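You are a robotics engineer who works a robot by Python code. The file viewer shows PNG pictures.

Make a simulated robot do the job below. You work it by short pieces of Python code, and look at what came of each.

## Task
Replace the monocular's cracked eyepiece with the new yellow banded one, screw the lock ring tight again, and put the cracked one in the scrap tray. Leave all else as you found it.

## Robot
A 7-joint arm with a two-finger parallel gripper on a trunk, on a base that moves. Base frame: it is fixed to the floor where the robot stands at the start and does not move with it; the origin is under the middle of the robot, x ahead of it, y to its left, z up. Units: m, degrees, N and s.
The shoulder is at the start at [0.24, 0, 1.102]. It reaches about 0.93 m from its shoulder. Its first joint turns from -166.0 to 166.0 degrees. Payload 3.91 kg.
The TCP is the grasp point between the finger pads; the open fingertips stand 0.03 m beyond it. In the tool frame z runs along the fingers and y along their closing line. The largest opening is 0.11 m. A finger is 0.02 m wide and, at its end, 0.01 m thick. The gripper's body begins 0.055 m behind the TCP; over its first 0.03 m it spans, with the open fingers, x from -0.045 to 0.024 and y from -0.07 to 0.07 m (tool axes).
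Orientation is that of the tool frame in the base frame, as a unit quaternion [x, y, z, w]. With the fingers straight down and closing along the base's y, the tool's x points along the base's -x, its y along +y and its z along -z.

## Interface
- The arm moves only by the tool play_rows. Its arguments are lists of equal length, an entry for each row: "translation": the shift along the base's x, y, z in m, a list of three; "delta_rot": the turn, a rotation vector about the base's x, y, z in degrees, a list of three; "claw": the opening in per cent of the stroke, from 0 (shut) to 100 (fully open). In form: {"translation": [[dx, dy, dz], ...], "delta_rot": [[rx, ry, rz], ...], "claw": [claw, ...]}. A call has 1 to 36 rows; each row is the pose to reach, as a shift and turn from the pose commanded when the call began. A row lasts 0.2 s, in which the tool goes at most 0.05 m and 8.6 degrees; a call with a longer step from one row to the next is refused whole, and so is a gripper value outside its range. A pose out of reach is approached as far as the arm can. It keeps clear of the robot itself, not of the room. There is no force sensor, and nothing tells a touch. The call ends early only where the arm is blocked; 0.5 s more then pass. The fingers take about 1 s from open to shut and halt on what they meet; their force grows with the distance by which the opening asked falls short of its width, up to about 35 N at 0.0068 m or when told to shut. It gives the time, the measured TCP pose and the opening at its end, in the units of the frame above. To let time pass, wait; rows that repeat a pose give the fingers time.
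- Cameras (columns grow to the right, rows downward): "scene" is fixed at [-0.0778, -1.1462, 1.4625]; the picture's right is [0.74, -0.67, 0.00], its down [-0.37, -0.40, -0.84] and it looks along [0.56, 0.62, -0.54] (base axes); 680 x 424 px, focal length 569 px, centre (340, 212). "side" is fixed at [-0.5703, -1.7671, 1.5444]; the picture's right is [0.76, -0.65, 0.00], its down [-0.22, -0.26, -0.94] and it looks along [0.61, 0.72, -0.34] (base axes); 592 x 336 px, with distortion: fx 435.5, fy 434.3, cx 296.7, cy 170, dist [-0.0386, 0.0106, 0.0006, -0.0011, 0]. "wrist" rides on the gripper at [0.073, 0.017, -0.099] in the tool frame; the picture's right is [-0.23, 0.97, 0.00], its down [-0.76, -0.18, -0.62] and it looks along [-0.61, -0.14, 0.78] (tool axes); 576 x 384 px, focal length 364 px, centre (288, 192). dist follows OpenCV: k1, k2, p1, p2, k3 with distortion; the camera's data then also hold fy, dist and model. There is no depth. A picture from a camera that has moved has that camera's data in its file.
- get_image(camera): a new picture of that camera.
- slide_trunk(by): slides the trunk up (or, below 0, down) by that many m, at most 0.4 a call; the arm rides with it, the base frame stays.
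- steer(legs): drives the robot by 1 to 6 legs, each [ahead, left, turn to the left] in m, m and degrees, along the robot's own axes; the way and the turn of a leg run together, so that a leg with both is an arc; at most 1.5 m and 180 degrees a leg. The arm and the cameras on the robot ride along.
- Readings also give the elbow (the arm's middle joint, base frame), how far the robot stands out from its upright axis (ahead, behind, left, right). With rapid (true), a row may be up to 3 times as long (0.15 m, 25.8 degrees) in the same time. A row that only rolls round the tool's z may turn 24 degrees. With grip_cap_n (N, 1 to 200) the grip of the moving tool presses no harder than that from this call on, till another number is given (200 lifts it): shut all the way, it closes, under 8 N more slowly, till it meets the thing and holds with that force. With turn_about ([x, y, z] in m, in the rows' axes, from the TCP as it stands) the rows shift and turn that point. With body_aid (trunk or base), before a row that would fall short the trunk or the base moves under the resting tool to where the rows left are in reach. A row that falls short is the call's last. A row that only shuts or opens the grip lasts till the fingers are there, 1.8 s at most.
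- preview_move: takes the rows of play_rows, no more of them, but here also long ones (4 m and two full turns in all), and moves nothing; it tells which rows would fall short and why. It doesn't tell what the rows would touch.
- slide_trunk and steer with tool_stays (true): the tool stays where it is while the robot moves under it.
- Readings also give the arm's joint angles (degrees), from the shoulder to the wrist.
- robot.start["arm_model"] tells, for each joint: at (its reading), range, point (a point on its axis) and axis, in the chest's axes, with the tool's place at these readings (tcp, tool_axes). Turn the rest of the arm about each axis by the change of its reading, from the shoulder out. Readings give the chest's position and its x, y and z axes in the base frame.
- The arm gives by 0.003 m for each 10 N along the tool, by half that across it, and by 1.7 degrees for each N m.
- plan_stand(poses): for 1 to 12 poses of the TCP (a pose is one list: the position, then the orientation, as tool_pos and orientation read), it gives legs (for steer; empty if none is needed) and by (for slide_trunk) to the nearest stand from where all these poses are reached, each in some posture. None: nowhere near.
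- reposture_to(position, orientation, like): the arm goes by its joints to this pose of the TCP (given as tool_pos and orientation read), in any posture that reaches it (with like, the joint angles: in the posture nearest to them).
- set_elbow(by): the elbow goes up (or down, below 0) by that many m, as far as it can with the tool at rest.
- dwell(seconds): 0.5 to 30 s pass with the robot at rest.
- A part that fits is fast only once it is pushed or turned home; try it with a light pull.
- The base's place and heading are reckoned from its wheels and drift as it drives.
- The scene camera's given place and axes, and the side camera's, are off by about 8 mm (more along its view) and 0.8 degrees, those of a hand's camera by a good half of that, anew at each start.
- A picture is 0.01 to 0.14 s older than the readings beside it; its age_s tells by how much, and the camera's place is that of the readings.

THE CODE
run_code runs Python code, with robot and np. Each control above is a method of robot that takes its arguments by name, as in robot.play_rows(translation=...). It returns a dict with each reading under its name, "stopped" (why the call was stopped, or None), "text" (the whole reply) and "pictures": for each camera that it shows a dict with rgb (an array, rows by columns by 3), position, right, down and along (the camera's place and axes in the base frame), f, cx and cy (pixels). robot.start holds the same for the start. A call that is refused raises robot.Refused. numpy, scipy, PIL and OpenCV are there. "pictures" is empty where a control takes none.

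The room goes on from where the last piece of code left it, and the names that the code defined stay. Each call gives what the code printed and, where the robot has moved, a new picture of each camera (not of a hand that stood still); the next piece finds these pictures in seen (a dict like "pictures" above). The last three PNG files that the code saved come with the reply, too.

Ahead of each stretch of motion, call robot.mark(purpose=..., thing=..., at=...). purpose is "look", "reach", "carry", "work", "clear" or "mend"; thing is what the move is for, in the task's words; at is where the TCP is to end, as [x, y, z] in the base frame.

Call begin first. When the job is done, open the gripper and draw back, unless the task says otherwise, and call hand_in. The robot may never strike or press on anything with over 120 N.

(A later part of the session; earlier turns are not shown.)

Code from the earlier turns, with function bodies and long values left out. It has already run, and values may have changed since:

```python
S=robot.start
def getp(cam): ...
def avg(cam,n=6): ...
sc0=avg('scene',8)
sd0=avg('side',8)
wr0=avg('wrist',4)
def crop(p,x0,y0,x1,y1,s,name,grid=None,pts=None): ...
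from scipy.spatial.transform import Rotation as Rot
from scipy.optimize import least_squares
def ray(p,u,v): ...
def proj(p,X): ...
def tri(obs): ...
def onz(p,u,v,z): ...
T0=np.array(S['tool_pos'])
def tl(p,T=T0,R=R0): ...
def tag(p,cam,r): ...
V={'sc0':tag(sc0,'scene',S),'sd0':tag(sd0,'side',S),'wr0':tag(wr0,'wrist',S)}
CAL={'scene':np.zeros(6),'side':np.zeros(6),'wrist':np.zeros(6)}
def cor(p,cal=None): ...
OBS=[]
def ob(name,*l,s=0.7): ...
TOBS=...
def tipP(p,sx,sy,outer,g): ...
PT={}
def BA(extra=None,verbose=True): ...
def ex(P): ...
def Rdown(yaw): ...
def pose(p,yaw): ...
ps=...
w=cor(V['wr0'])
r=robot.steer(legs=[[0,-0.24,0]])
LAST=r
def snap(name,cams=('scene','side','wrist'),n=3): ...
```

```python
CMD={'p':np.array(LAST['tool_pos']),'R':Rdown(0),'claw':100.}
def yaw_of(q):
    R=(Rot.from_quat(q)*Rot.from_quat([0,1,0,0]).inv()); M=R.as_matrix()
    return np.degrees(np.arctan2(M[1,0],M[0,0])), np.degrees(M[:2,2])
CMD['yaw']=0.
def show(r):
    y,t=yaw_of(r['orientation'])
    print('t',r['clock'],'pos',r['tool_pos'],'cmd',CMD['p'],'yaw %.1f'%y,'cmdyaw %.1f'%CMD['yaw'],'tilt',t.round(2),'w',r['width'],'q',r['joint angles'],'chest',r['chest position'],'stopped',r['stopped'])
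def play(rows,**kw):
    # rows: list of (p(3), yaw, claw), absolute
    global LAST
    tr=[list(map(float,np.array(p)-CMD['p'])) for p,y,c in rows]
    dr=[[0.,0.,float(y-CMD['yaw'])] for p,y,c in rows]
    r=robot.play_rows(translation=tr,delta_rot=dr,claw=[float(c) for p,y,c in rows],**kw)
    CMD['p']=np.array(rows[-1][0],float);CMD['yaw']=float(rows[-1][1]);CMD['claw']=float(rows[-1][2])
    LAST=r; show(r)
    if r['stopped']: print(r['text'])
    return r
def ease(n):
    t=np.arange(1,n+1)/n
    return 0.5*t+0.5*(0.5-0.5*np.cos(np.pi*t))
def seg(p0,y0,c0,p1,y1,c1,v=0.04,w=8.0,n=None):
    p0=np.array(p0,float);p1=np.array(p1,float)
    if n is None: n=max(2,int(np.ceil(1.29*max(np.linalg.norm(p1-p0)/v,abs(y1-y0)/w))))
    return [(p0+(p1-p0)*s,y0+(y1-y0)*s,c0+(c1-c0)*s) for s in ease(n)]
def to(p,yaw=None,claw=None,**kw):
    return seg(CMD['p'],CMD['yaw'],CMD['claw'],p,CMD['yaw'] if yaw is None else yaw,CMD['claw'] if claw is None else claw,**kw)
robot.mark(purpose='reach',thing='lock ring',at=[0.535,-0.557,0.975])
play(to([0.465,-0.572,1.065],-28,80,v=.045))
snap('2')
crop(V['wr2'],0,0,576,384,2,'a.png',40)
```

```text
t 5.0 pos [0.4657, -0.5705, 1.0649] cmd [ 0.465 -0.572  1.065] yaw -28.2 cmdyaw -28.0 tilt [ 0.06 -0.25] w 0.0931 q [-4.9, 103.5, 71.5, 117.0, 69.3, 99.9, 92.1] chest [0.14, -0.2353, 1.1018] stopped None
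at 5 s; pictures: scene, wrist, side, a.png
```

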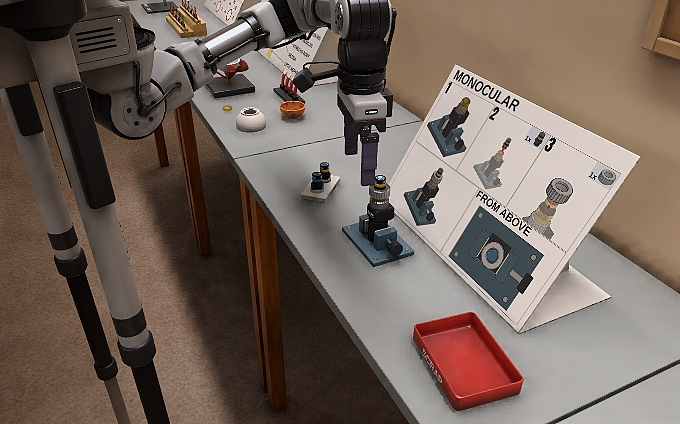

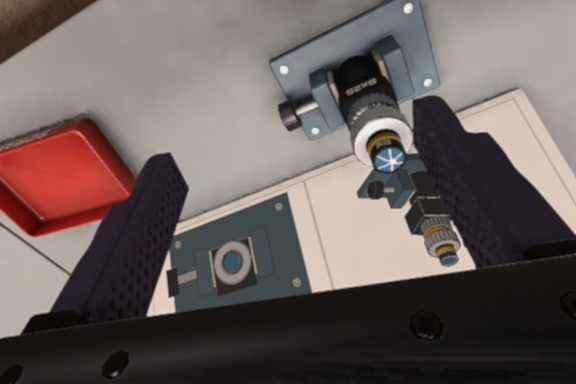

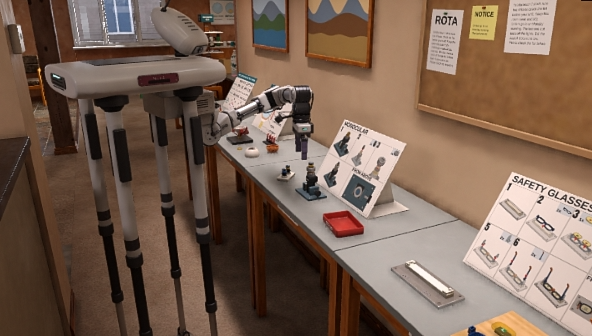

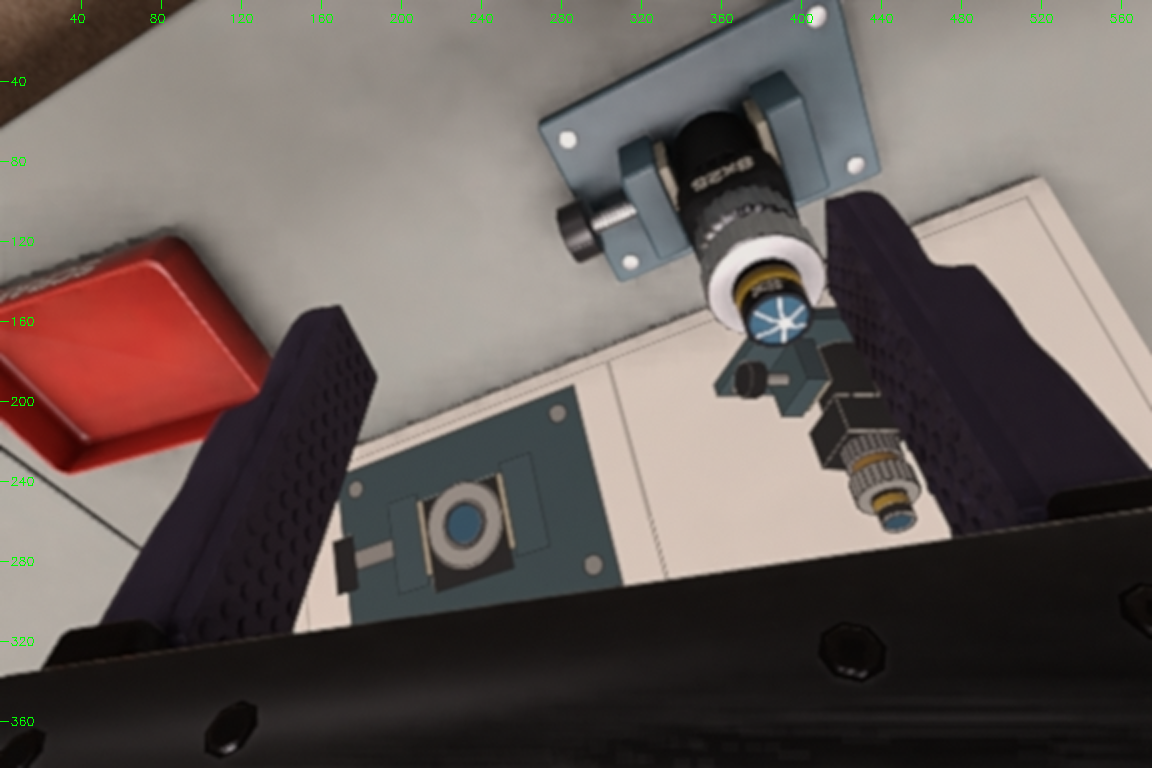

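```python
crop(V['wr2'],260,0,450,190,6,'a.png',10)
crop(V['wr1'],350,200,500,300,7,'b.png',10)
crop(V['sc2'],330,120,420,270,8,'c.png',10)
print(V['wr2']['position'],V['wr2']['T']+V['wr2']['R']@[.073,.017,-.099])
for k in('wr0','wr1','wr2'):
    p=V[k]; print(p['R'].T@(p['position']-p['T']),p['R'].T@p['along'],p['R'].T@p['right'])
```

```text
[ 0.4089 -0.5221  1.1632] [ 0.4095 -0.5214  1.1642]
[ 0.0745  0.0175 -0.0998] [-0.6085 -0.1417  0.7808] [-0.2263  0.9741  0.0003]
[ 0.0723  0.017  -0.0992] [-0.6088 -0.1415  0.7806] [-0.2282  0.9736 -0.0015]
[ 0.0732  0.0161 -0.098 ] [-0.6083 -0.1439  0.7805] [-0.2255  0.9742  0.004 ]
at 5 s; pictures: a.png, b.png, c.png
```

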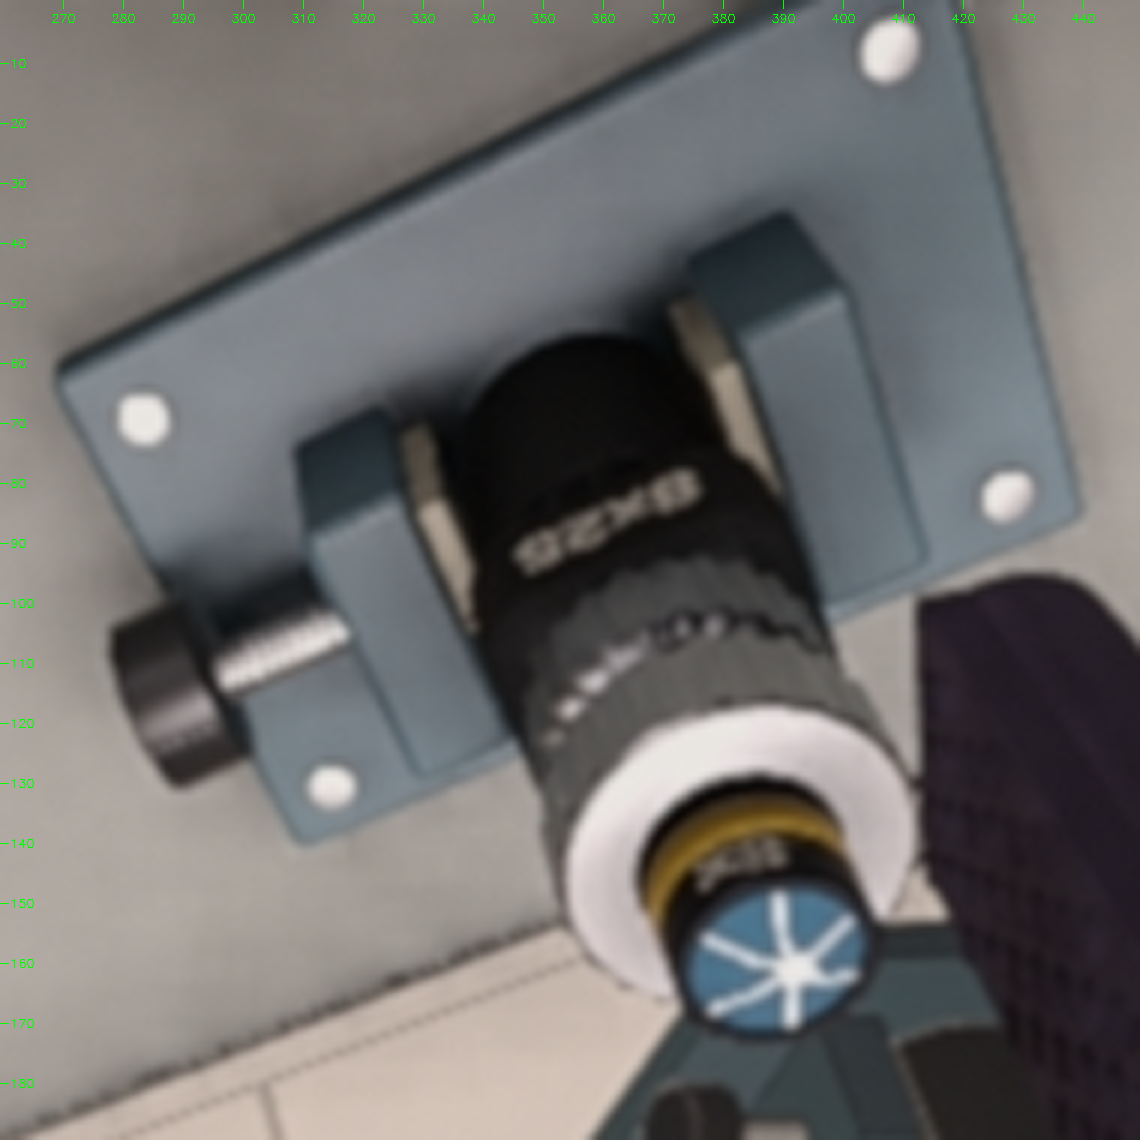

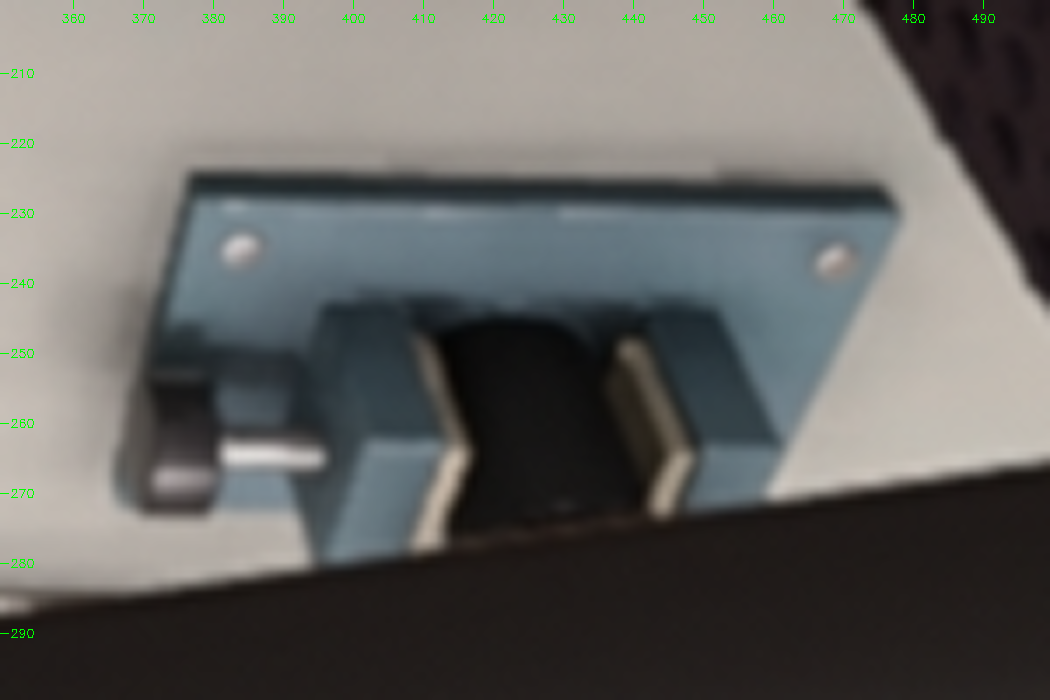

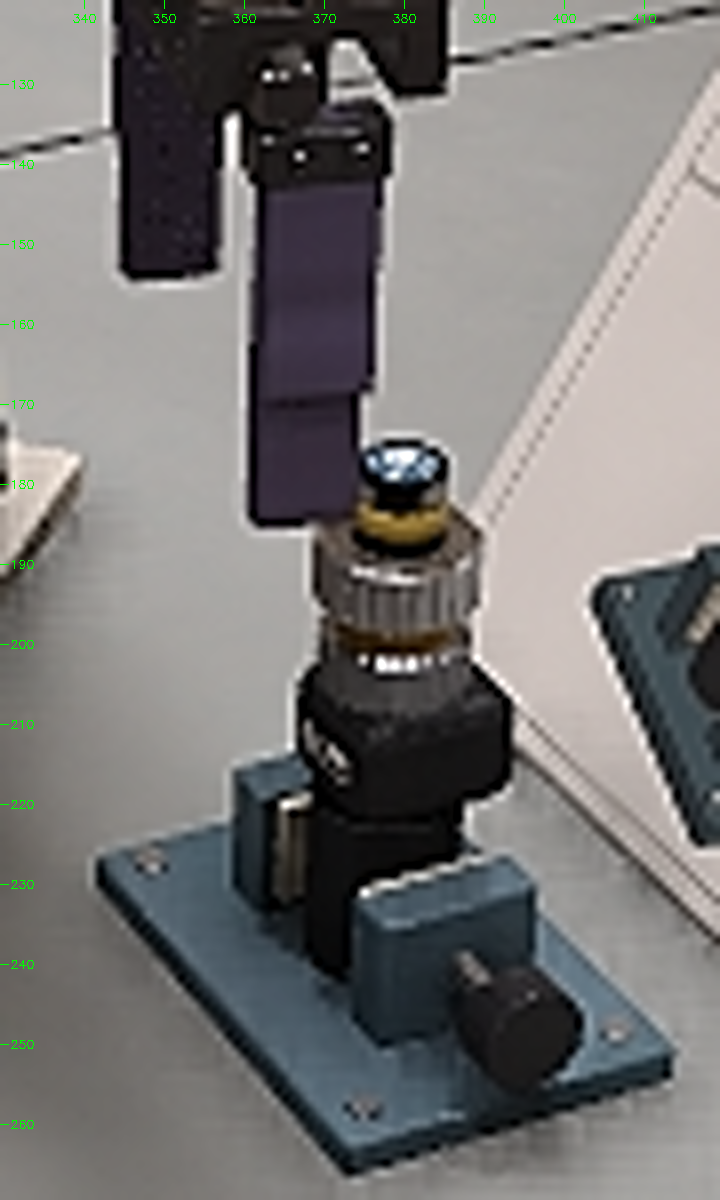

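```python
# nominal mount from averaging
Ms=[];ps_=[]
for k in('wr0','wr1','wr2'):
    p=V[k]; Ms.append(Rot.from_matrix(p['R'].T@np.stack([p['right'],p['down'],p['along']],1)))
MR=Rot.concatenate(Ms).mean().as_matrix(); MP=np.array([.0732,.0169,-.099])
ST={}   # station -> fused tool pose
def station(name,cmd=None,wc=1.0):
    p=V['wr'+name]
    A=Rot.from_matrix(np.stack([p['right'],p['down'],p['along']],1)@MR.T)
    Rs=[Rot.from_matrix(p['R']),A]; W=[1,1]
    if cmd is not None: Rs.append(Rdown(cmd[1])); W.append(wc)
    R=Rot.concatenate(Rs).mean(W).as_matrix()
    Ts=[p['T'],p['position']-R@MP]+([cmd[0]] if cmd is not None else [])
    ST[name]={'T':np.average(Ts,0,W),'R':R,'w':p['w']}
station('0');station('1');station('2',(CMD['p'].copy(),CMD['yaw']))
CIRC=[] # (circle name, view, u, v, s)
def camof(v,cal,dS):
    p=V[v]
    if p['cam']!='wrist': return cor(p,cal)
    T,R=toolof(v[2:],dS); q=dict(p); q['position']=T+R@MP; q['right'],q['down'],q['along']=(R@MR).T
    return cor(q,cal)
def toolof(n,dS):
    s=ST[n]; d=dS.get(n,np.zeros(6))
    return s['T']+d[:3], Rot.from_rotvec(d[3:]).as_matrix()@s['R']
DS={}; CP={}; G=np.array([.029,.01,0])
def cam(v): return camof(v,CAL,DS)
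def BA(extra=None,verbose=True,only=None):
    global G
    names=sorted({o[0] for o in OBS}); sn=sorted(ST); cn=sorted({c[0] for c in CIRC})
    x0=[CAL['scene'],CAL['side'],CAL['wrist'],G]
    for n in names: x0.append(PT[n] if n in PT else tri([(cam(o[1]),o[2],o[3]) for o in OBS if o[0]==n])[0])
    x0+=[DS.get(n,np.zeros(6)) for n in sn]+[CP[n] for n in cn]
    x0=np.concatenate(x0); a=21+3*len(names); b=a+6*len(sn)
    def unp(x): return {'scene':x[:6],'side':x[6:12],'wrist':x[12:18]},x[18:21],{n:x[21+3*i:24+3*i] for i,n in enumerate(names)},{n:x[a+6*i:a+6*i+6] for i,n in enumerate(sn)},{n:x[b+4*i:b+4*i+4] for i,n in enumerate(cn)}
    used={o[1] for o in OBS}|{o[0] for o in TOBS}|{c[1] for c in CIRC}
    def res(x):
        cal,g,P,dS,cp=unp(x); C={k:camof(k,cal,dS) for k in used}
        r=[(proj(C[v],P[n])[0]-[u,w])/s for n,v,u,w,s in OBS]
        for v,sx,sy,o,u,w,s in TOBS:
            T,R=toolof(v[2:],dS)
            r.append((proj(C[v],T+R@np.array([sx*g[1],sy*(ST[v[2:]]['w']/2+g[2]+o*.01),g[0]]))[0]-[u,w])/s)
        for n,v,uv,s in CIRC:
            c=cp[n]; p=C[v]; uv=np.asarray(uv,float)
            d=p['along']+np.outer((uv[:,0]-p['cx'])/p['f'],p['right'])+np.outer((uv[:,1]-p['cy'])/p['f'],p['down'])
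            t=(c[2]-p['position'][2])/d[:,2]; X=p['position']+d*t[:,None]
            r.append((np.linalg.norm(X[:,:2]-c[:2],axis=1)-c[3])/t*p['f']/s)
        for k,m in(('scene',1),('side',1),('wrist',.55)):
            r.append(cal[k]/(m*np.array([.005,.005,.01,.009,.009,.009])))
        r.append((g-[.03,.01,0])/[.002,.001,.0005])
        for n in sn: r.append(dS[n]/(np.array([.003,.004,.0007,.0015,.0015,.004]) if n=='0' else np.array([.0005]*3+[.0015]*3)))
        if extra: r.append(np.array(extra(P,cp)))
        return np.concatenate(r)
    s=least_squares(res,x0,x_scale=.01,loss='soft_l1',f_scale=2)
    cal,g,P,dS,cp=unp(s.x); CAL.update(cal); PT.update(P); DS.update(dS); CP.update(cp); G=g
    sd=np.sqrt(np.diag(np.linalg.inv(s.jac.T@s.jac)))
    if verbose:
        print('cost',s.cost,'n',len(s.fun),'g',g)
        for k in cal: print(k,cal[k][:3]*1000,np.degrees(cal[k][3:]))
        for i,n in enumerate(names):
            if only is None or n in only: print(n,P[n],(sd[21+3*i:24+3*i]*1000).round(1))
        for i,n in enumerate(cn): print(n,cp[n],(sd[b+4*i:b+4*i+4]*1000).round(2))
        for n in sn: print('st',n,(dS[n][:3]*1000).round(1),np.degrees(dS[n][3:]).round(2))
        r=s.fun[:2*(len(OBS)+len(TOBS))].reshape(-1,2)
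        for o,e in zip(OBS+TOBS,r):
            if np.linalg.norm(e)>2: print('  out',o,e.round(1))
ob('scrNL',('wr2',407.7,8),('wr1',468.7,236.7),s=.5)
ob('scrNR',('wr2',283.3,69.3),('wr1',384,235.2),s=.5)
ob('scrFR',('wr2',314.6,130.7),('sc0',406.3,248.2),s=.5)
ob('scrFL',('wr2',427.3,82.2),('wr0',278.5,295.7),s=.7)
ob('plNR',('wr2',268.7,63),('wr1',376.7,227.7))
ob('plNL',('wr1',478.2,230))
ob('oldtop',('wr2',388.8,159.3))
ob('cardBR',('wr1',196,283),s=1.5)
TOBS+=[('sc2',1,1,0,345,154.3,.8),('sc2',-1,1,0,356.5,153.5,.8),('sc2',1,-1,1,361.3,185.2,.8),('wr2',1,-1,0,169,152.3,1),('wr2',-1,-1,0,188,188.5,1),('wr2',1,1,0,412.3,99.5,1)]
CP['ring']=np.array([.535,-.557,.965,.018])
CIRC.append(('ring','wr2',[(353.6,146),(356,136),(364,126),(376,119),(388,116.8),(400,119.7),(409,127.5),(412,137),(410,146),(357,156),(365,163.7)],.7))
CIRC.append(('ring','sc0',[(368.7,187),(389.8,186.3),(379.3,192),(374,191.3),(385,191)],.7))
def ex(P,cp):
    return [(P['scrNL'][2]-P[k][2])/.0002 for k in('scrNR','scrFR','scrFL')]+[(P['plNL'][2]-P['plNR'][2])/.0005,(P['rk1'][2]-P['rk2'][2])/.0005,(P['cardTL'][2]-P['cardTR'][2])/.001,(P['cardBR'][2]-P['cardBB'][2])/.001,
    (P['trNL'][2]-P['trNR'][2])/.001,(P['trNL'][2]-P['trFR'][2])/.001,(P['trNL'][2]-P['trFL'][2])/.001,(P['newtop'][2]-P['bluetop'][2])/.002,(P['plNL'][2]-P['cardBR'][2]-.008)/.004]+list((cp['ring'][:2]-P['oldtop'][:2])/.0004)
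BA(ex)
print(np.mean([PT[k] for k in('scrNR','scrFR','scrFL','scrNL')],0))
```

```text
cost 16.790107323786266 n 211 g [0.0288 0.0097 0.0003]
scene [-1.0271 -1.9897 -0.1529] [-0.0925 -0.6773 -0.7645]
side [ 1.2657 -1.1576 -2.029 ] [-0.2419  0.1434  0.2571]
wrist [-0.4434 -4.8491  4.0904] [-0.3413 -0.1247  0.3112]
bluetop [ 0.5551 -0.3532  0.8985] [ 9.7 12.1  8.3]
cardBB [ 0.7123 -0.9119  0.8505] [4.  2.3 3.3]
cardBR [ 0.5303 -0.8608  0.8504] [2.4 1.7 3.2]
cardTL [ 0.7765 -0.5006  1.1157] [10.4  8.   4.6]
cardTR [ 0.6685 -0.9017  1.1156] [8.6 3.6 4.5]
newtop [ 0.594  -0.3321  0.8986] [10.3 12.5  8.3]
oldtop [ 0.5325 -0.5551  0.9842] [0.9 0.7 2.3]
plNL [ 0.5081 -0.4851  0.8565] [1.5 1.3 2.6]
plNR [ 0.4764 -0.6033  0.8564] [1.  0.9 2.5]
rk1 [ 0.519  -0.346   0.8605] [2.1 1.7 2.9]
rk2 [ 0.5459 -0.3899  0.8604] [2.1 1.6 2.9]
scrFL [ 0.5765 -0.5132  0.8596] [1.3 1.2 2.5]
scrFR [ 0.5491 -0.6136  0.8596] [1.1 1.  2.5]
scrNL [ 0.5147 -0.4965  0.8596] [1.1 1.1 2.5]
scrNR [ 0.4874 -0.5968  0.8596] [1.  0.9 2.5]
trFL [ 0.4895 -0.8014  0.8761] [2.9 2.3 2.8]
trFR [ 0.4368 -0.9246  0.8762] [2.7 2.2 2.8]
trNL [ 0.4033 -0.7645  0.8762] [1.5 1.6 2.6]
trNR [ 0.3496 -0.8876  0.8761] [2.4 2.1 2.8]
ring [ 0.5325 -0.555   0.9663  0.0174] [0.9  0.69 2.28 0.18]
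st 0 [1.1 2.5 0.3] [ 0.   -0.05 -0.06]
st 1 [ 0.1 -0.1  0. ] [-0.01 -0.01 -0.03]
st 2 [-0.1  0.1 -0.2] [0.01 0.02 0.01]
[ 0.5319 -0.555   0.8596]
at 5 s; pictures: none, as the robot has not moved
```

```python
play(to([0.5322,-0.555,1.028],-80,52))
snap('3'); station('3',(CMD['p'].copy(),CMD['yaw']))
def circ(c,n=24):
    a=np.linspace(0,2*np.pi,n,endpoint=False); return np.stack([c[0]+c[3]*np.cos(a),c[1]+c[3]*np.sin(a),c[2]+0*a],1)
def tipsof(n):
    T,R=toolof(n,DS); return np.array([T+R@np.array([sx*G[1],sy*(ST[n]['w']/2+G[2]+o*.01),G[0]]) for sx in(-1,1) for sy in(-1,1) for o in(0,1)])
pts=np.vstack([circ(CP['ring']),PT['oldtop'],tipsof('3')]+[PT[k] for k in('scrNR','scrFR','scrFL','scrNL')])
crop(V['wr3'],180,0,400,200,5,'a.png',10,proj(cam('wr3'),pts))
crop(V['sc3'],335,120,425,270,8,'c.png',10,proj(cam('sc3'),pts))
```

```text
t 7.3 pos [0.531, -0.5543, 1.0283] cmd [ 0.5322 -0.555   1.028 ] yaw -80.0 cmdyaw -80.0 tilt [0.24 0.1 ] w 0.0566 q [-10.9, 99.9, 76.2, 114.2, 75.0, 98.1, 154.4] chest [0.1399, -0.2353, 1.102] stopped None
at 7 s; pictures: scene, wrist, side, a.png, c.png
```

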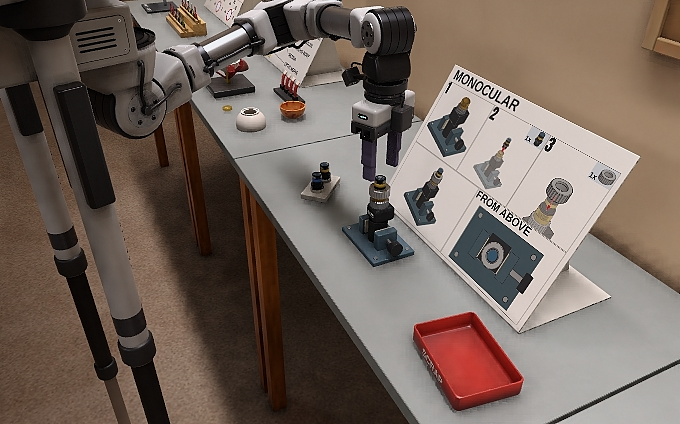

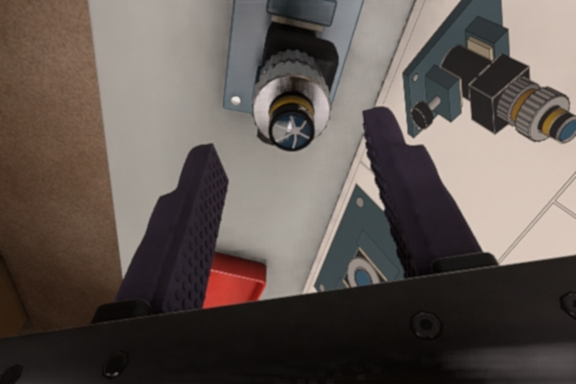

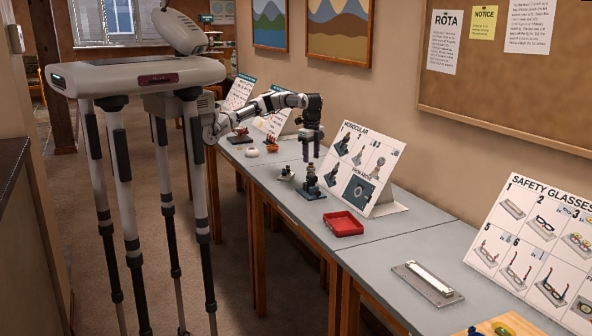

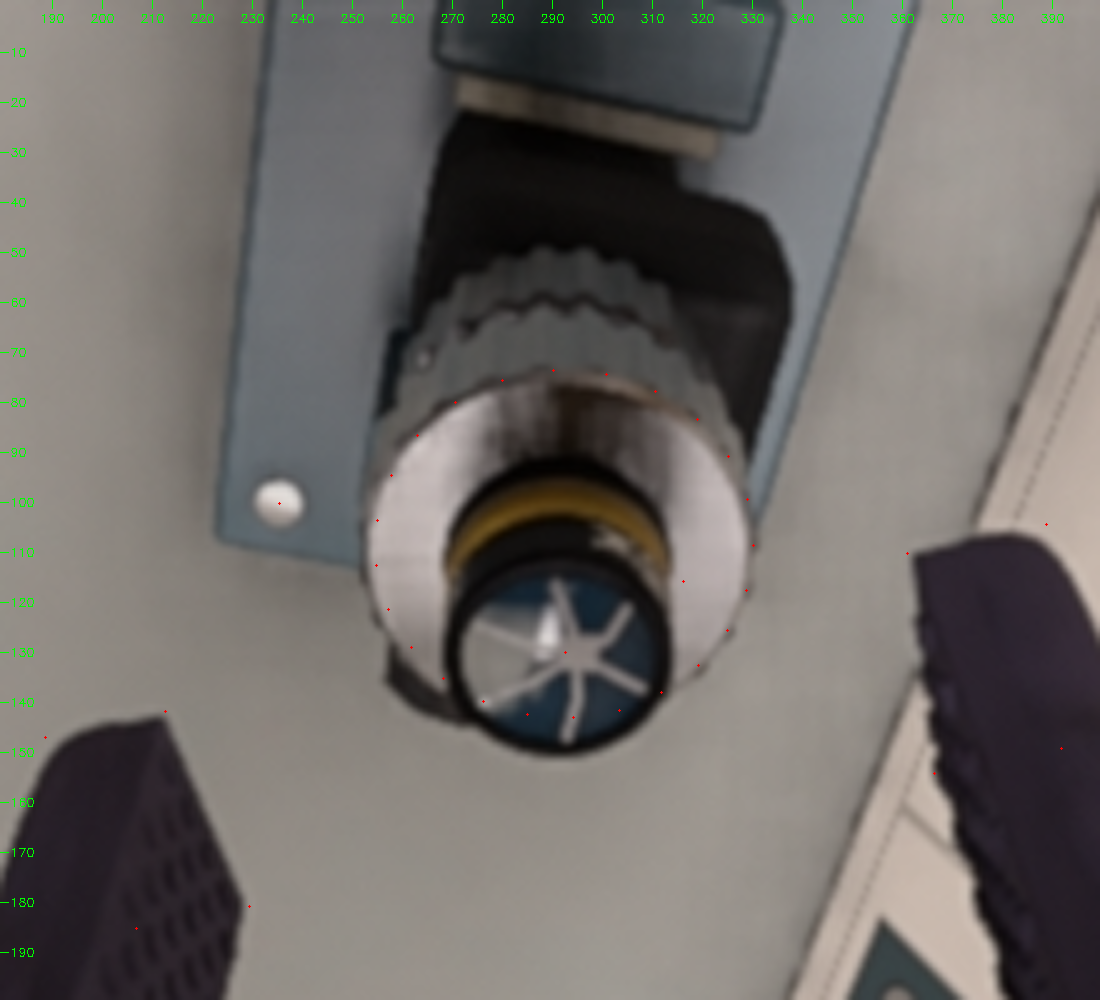

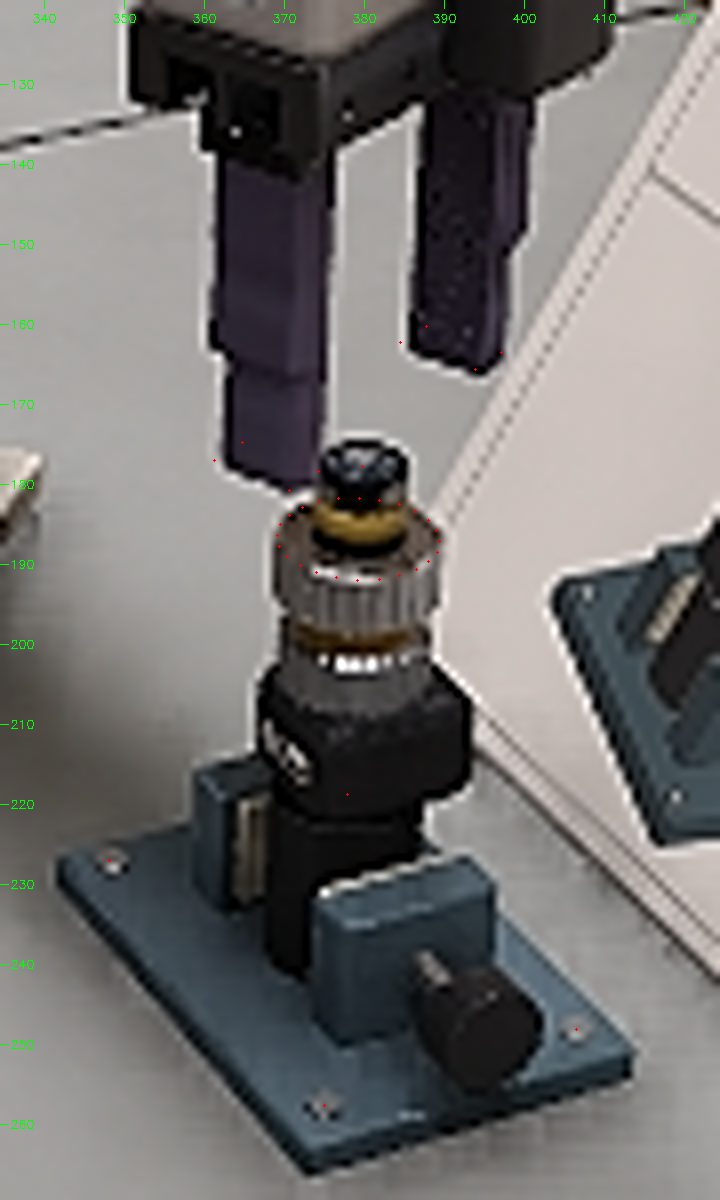

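```python
ob('scrNR',('wr3',235.3,100.2),s=.5)
ob('oldtop',('wr3',291.3,131))
TOBS+=[('sc3',1,1,0,385.6,163,.8),('sc3',-1,1,0,394.5,166.3,.8),('sc3',1,-1,1,362.3,177.5,.8),('sc3',-1,-1,1,371.5,181,.8),('wr3',1,-1,0,212.3,143,.7),('wr3',-1,-1,0,228.5,181,.7),('wr3',1,1,0,362,110.3,.7)]
CIRC.append(('ring','wr3',[(252.8,110),(255,97),(262,86),(274,78),(290,74),(305,75.5),(318,82.5),(326.5,93),(329.8,108),(327,123),(319,134),(257,125),(265,136)],.7))
CP['top']=np.array([.532,-.555,.984,.0095])
CIRC.append(('top','wr3',[(268.7,131),(313.6,130),(291,150.8),(275,144.7),(307,144.7)],.6))
CIRC.append(('top','wr2',[(371.2,161),(406.5,156),(386,172.6),(376,169),(400,168)],.7))
ex0=ex
def ex(P,cp): return ex0(P,cp)+list((cp['top'][:3]-P['oldtop'])/.0004)
BA(ex,only=['oldtop','scrNR','plNR','cardBR','rk1'])
c=CP['ring']; p=cam('sc0')
d=p['position'][:2]-c[:2]; d/=np.linalg.norm(d)
for z in np.arange(.93,.97,.002): print(round(z,3),proj(p,[*(c[:2]+d*.018),z]).round(1),proj(p,[*(c[:2]+d*.015),z]).round(1))
print(sc0['rgb'][185:212,377:381].mean(1).round())
```

```text
cost 26.41504915224919 n 261 g [0.0287 0.0097 0.0006]
scene [-1.4281 -1.3362  0.1803] [-0.0104 -0.674  -0.8812]
side [ 1.3085 -0.9016 -1.3138] [-0.2071  0.1304  0.1655]
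wrist [-0.6384 -5.0418  3.5314] [-0.4401 -0.0751  0.3537]
cardBR [ 0.5303 -0.8603  0.8516] [2.3 1.5 3. ]
oldtop [ 0.5321 -0.5548  0.9854] [0.5 0.5 2.1]
plNR [ 0.4764 -0.603   0.8573] [0.8 0.7 2.4]
rk1 [ 0.5189 -0.3456  0.8615] [1.9 1.5 2.7]
scrNR [ 0.4876 -0.5966  0.8604] [0.6 0.6 2.3]
ring [ 0.5323 -0.5548  0.9676  0.0177] [0.45 0.48 2.06 0.12]
top [ 0.532  -0.5548  0.9855  0.0096] [0.46 0.51 2.07 0.16]
st 0 [0.8 2.6 0.4] [-0.01 -0.06 -0.04]
st 1 [ 0.1 -0.1  0. ] [-0.01 -0.01 -0.02]
st 2 [-0.2  0.1  0.1] [0.02 0.   0.  ]
st 3 [ 0.1 -0.1 -0.4] [-0.    0.01 -0.  ]
0.93 [[378.1 210.6]] [[378.2 209.6]]
0.932 [[378.2 209.6]] [[378.2 208.7]]
0.934 [[378.2 208.6]] [[378.3 207.7]]
0.936 [[378.3 207.6]] [[378.3 206.7]]
0.938 [[378.3 206.7]] [[378.4 205.7]]
0.94 [[378.4 205.7]] [[378.4 204.8]]
0.942 [[378.4 204.7]] [[378.5 203.8]]
0.944 [[378.5 203.7]] [[378.5 202.8]]
0.946 [[378.5 202.7]] [[378.6 201.8]]
0.948 [[378.6 201.7]] [[378.6 200.8]]
0.95 [[378.6 200.8]] [[378.7 199.8]]
0.952 [[378.7 199.8]] [[378.7 198.8]]
0.954 [[378.7 198.8]] [[378.8 197.8]]
0.956 [[378.8 197.8]] [[378.8 196.9]]
0.958 [[378.8 196.8]] [[378.9 195.9]]
0.96 [[378.9 195.8]] [[378.9 194.9]]
0.962 [[378.9 194.8]] [[379.  193.9]]
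0.964 [[379.  193.8]] [[379.  192.8]]
0.966 [[379.  192.7]] [[379.1 191.8]]
0.968 [[379.1 191.7]] [[379.1 190.8]]
[[150. 122.  58.]
 [120.  95.  39.]
 [ 65.  48.  18.]
 [  1.   0.   0.]
 [ 12.   9.   6.]
 [ 91.  86.  82.]
 [121. 115. 112.]
 [204. 198. 196.]
 [ 66.  61.  59.]
 [ 91.  86.  83.]
 [ 90.  84.  82.]
 [ 90.  84.  83.]
 [ 89.  84.  80.]
 [ 97.  88.  80.]
 [ 84.  69.  51.]
 [ 54.  35.  11.]
 [ 33.  18.   2.]
 [177. 171. 169.]
 [228. 226. 228.]
 [ 42.  41.  43.]
 [ 76.  74.  75.]
 [ 78.  75.  76.]
 [ 76.  73.  73.]
 [ 81.  79.  79.]
 [ 47.  46.  46.]
 [ 36.  35.  36.]
 [ 40.  38.  40.]]
at 7 s; pictures: none, as the robot has not moved
```

```python
AX=np.array([0.5322,-0.5548]); ZR=0.9843
robot.mark(purpose='reach',thing='lock ring',at=[*AX,ZR])
rows=to([*AX,ZR],-80,46,n=4)
rows+=[(rows[-1][0],-80,0)]
play(rows)
snap('4'); station('4',(CMD['p'].copy(),CMD['yaw']))
pts=np.vstack([circ(CP['ring']),circ(CP['top']),tipsof('4')])
crop(V['wr4'],190,60,400,250,5,'a.png',10,proj(cam('wr4'),pts))
crop(V['sc4'],345,150,415,230,12,'c.png',10,proj(cam('sc4'),pts))
```

```text
t 9.8 pos [0.5322, -0.5549, 0.9848] cmd [ 0.5322 -0.5548  0.9843] yaw -80.0 cmdyaw -80.0 tilt [0.32 0.03] w 0.0349 q [-11.3, 96.9, 80.7, 116.3, 79.4, 95.1, 154.0] chest [0.1401, -0.2354, 1.1019] stopped None
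at 10 s; pictures: scene, wrist, side, a.png, c.png
```

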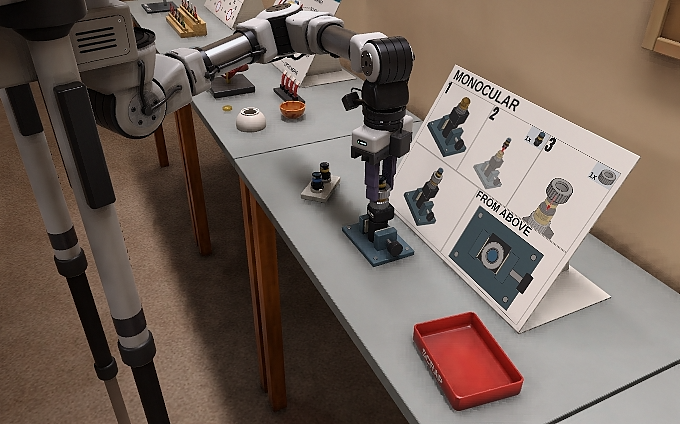

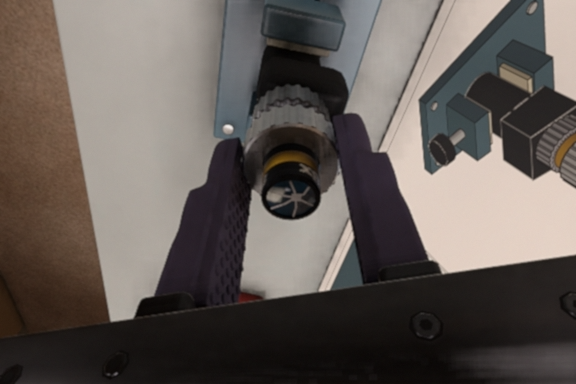

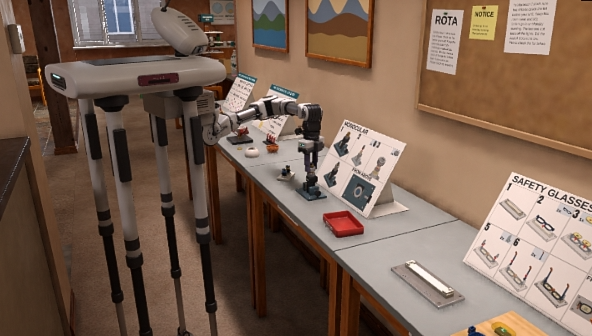

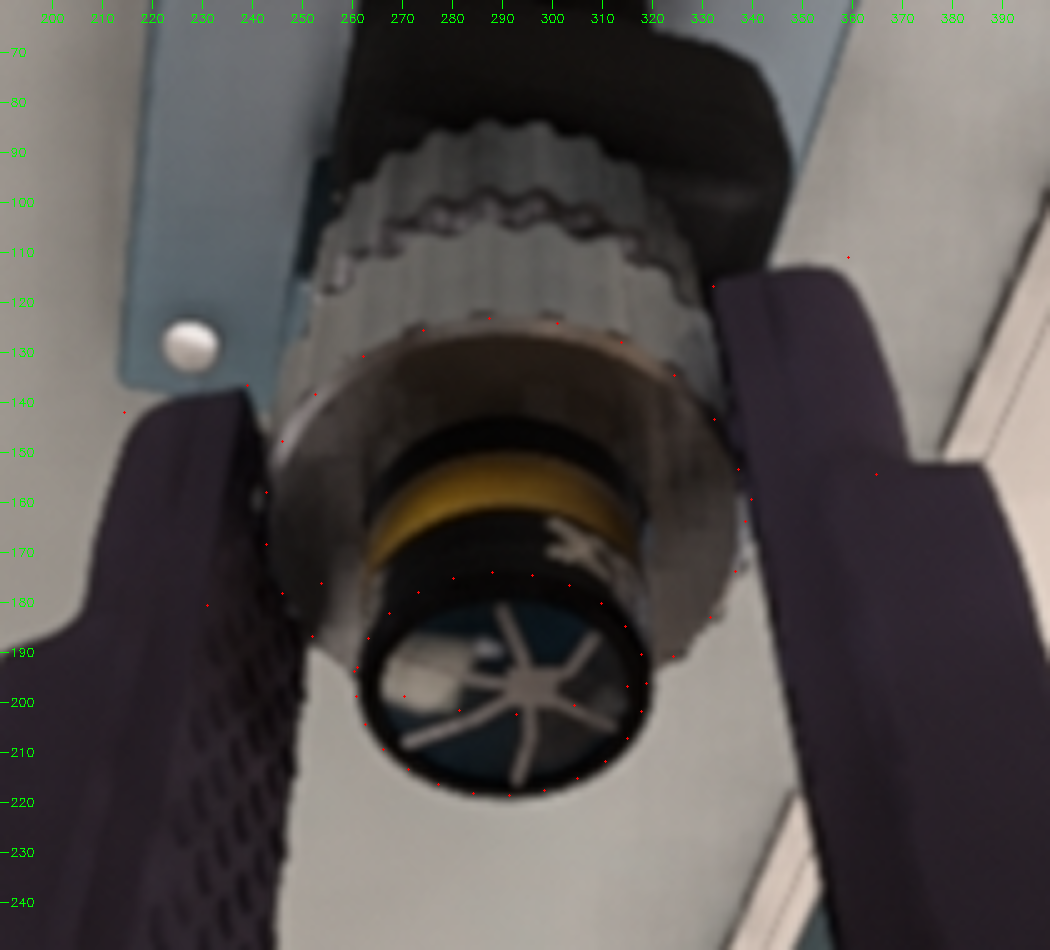

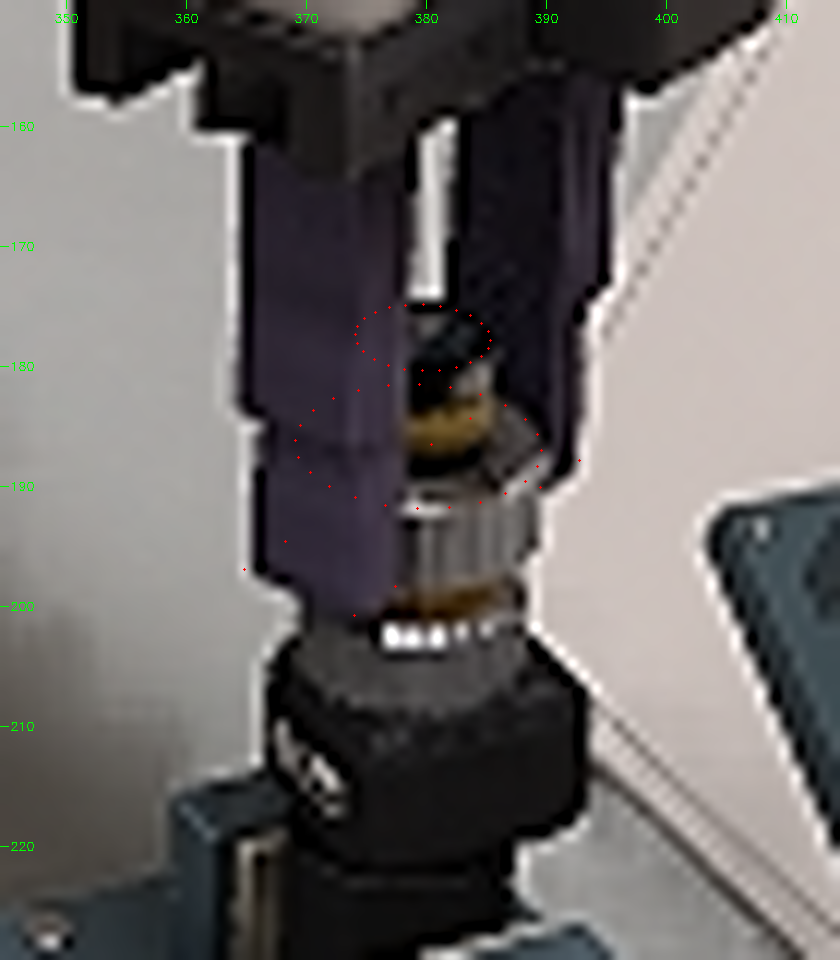

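```python
robot.mark(purpose='work',thing='lock ring',at=[*AX,ZR+.003])
def turn(yaw,dz=0,claw=None,w=22,n=None):
    p=CMD['p']+[0,0,dz]
    return to(p,yaw,claw,w=w,n=n)
try:
    play(turn(60,0.001,w=20))
except robot.Refused as e: print('refused',e)
snap('5'); station('5',(CMD['p'].copy(),CMD['yaw']))
pts=np.vstack([circ(CP['ring']),circ(CP['top']),tipsof('5')])
crop(V['wr5'],190,60,400,250,5,'a.png',10,proj(cam('wr5'),pts))
crop(V['sc5'],345,150,415,230,12,'c.png',10,proj(cam('sc5'),pts))
```

```text
t 12.2 pos [0.5322, -0.5546, 0.9852] cmd [ 0.5322 -0.5548  0.9853] yaw 60.1 cmdyaw 60.0 tilt [-0.02  0.26] w 0.0349 q [-12.6, 109.4, 88.1, 116.5, 71.8, 82.9, 16.9] chest [0.14, -0.2353, 1.1019] stopped None
at 12 s; pictures: scene, wrist, side, a.png, c.png
```

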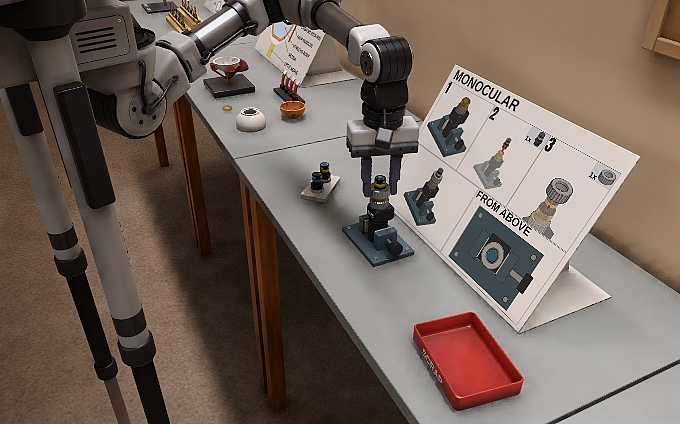

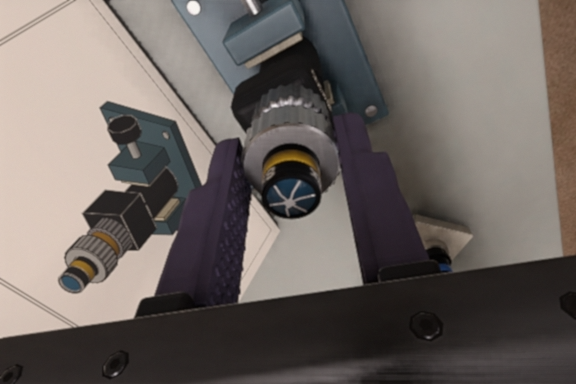

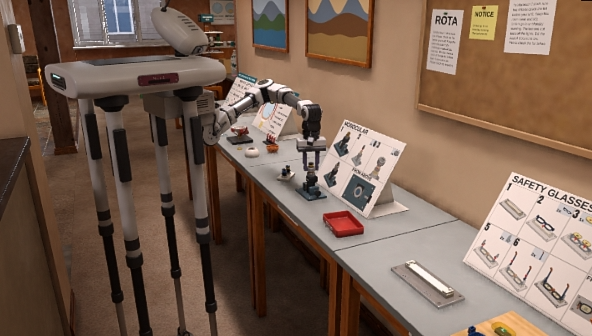

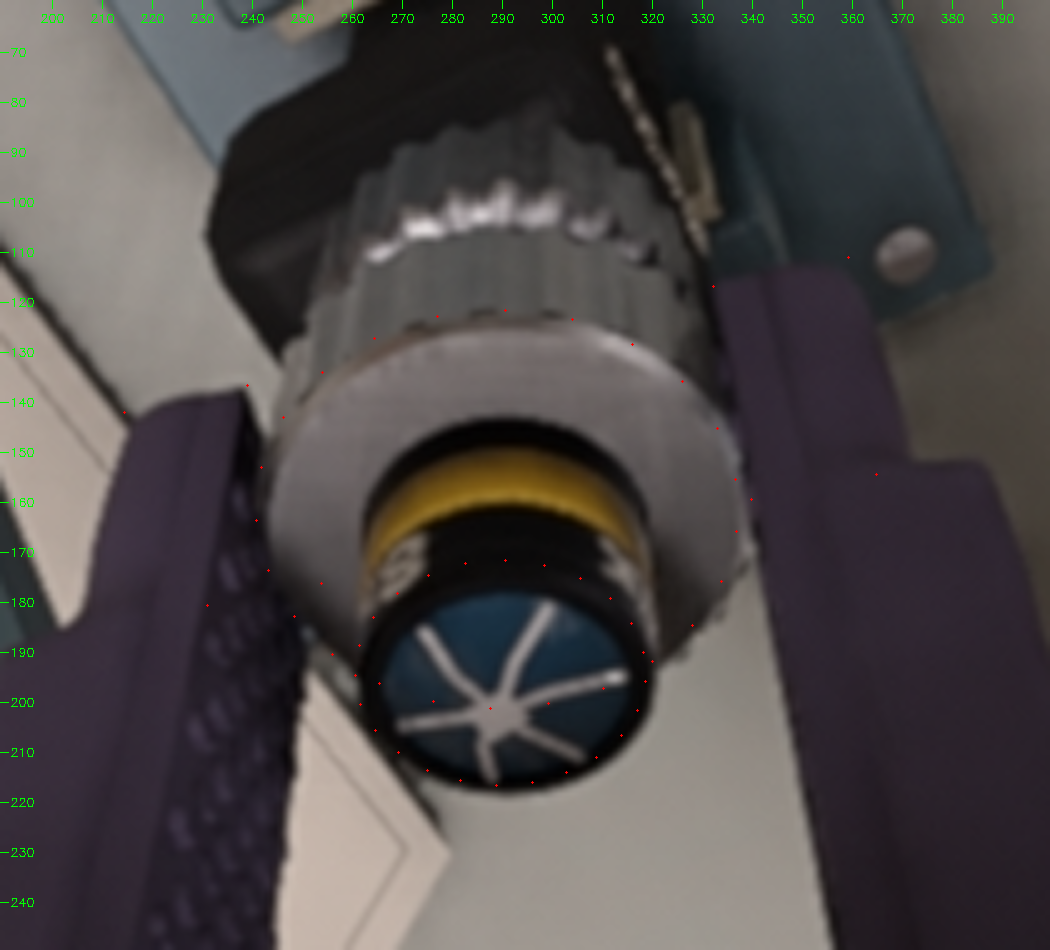

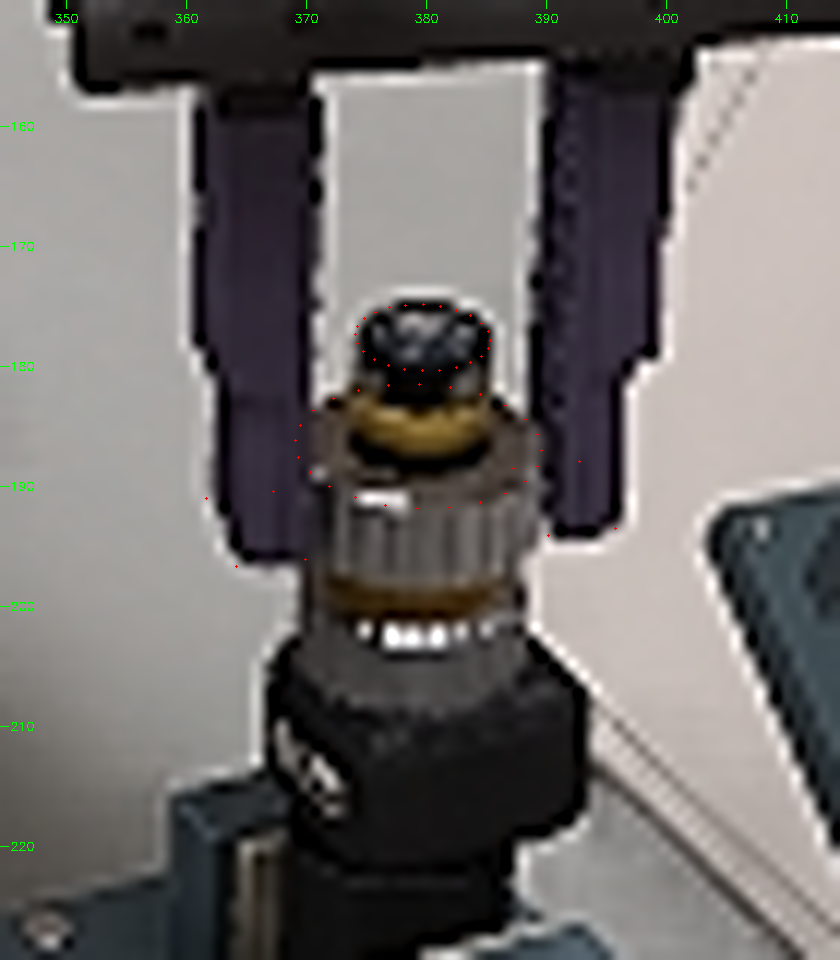

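```python
play(turn(236,0.0025,w=22))
def look(n,extra=None):
    snap(n); station(n,(CMD['p'].copy(),CMD['yaw']))
    pts=np.vstack([circ(CP['ring']),circ(CP['top'])])
    crop(V['wr'+n],190,60,400,250,5,'a.png',10,proj(cam('wr'+n),pts))
    crop(V['sc'+n],345,150,415,230,12,'c.png',10,proj(cam('sc'+n),pts))
look('6')
```

```text
t 14.7 pos [0.5314, -0.554, 0.9856] cmd [ 0.5322 -0.5548  0.9878] yaw -123.9 cmdyaw 236.0 tilt [0.2  0.11] w 0.0349 q [-12.5, 112.2, 89.9, 116.3, 69.7, 80.5, -158.1] chest [0.1413, -0.2358, 1.1022] stopped None
at 15 s; pictures: scene, wrist, side, a.png, c.png
```

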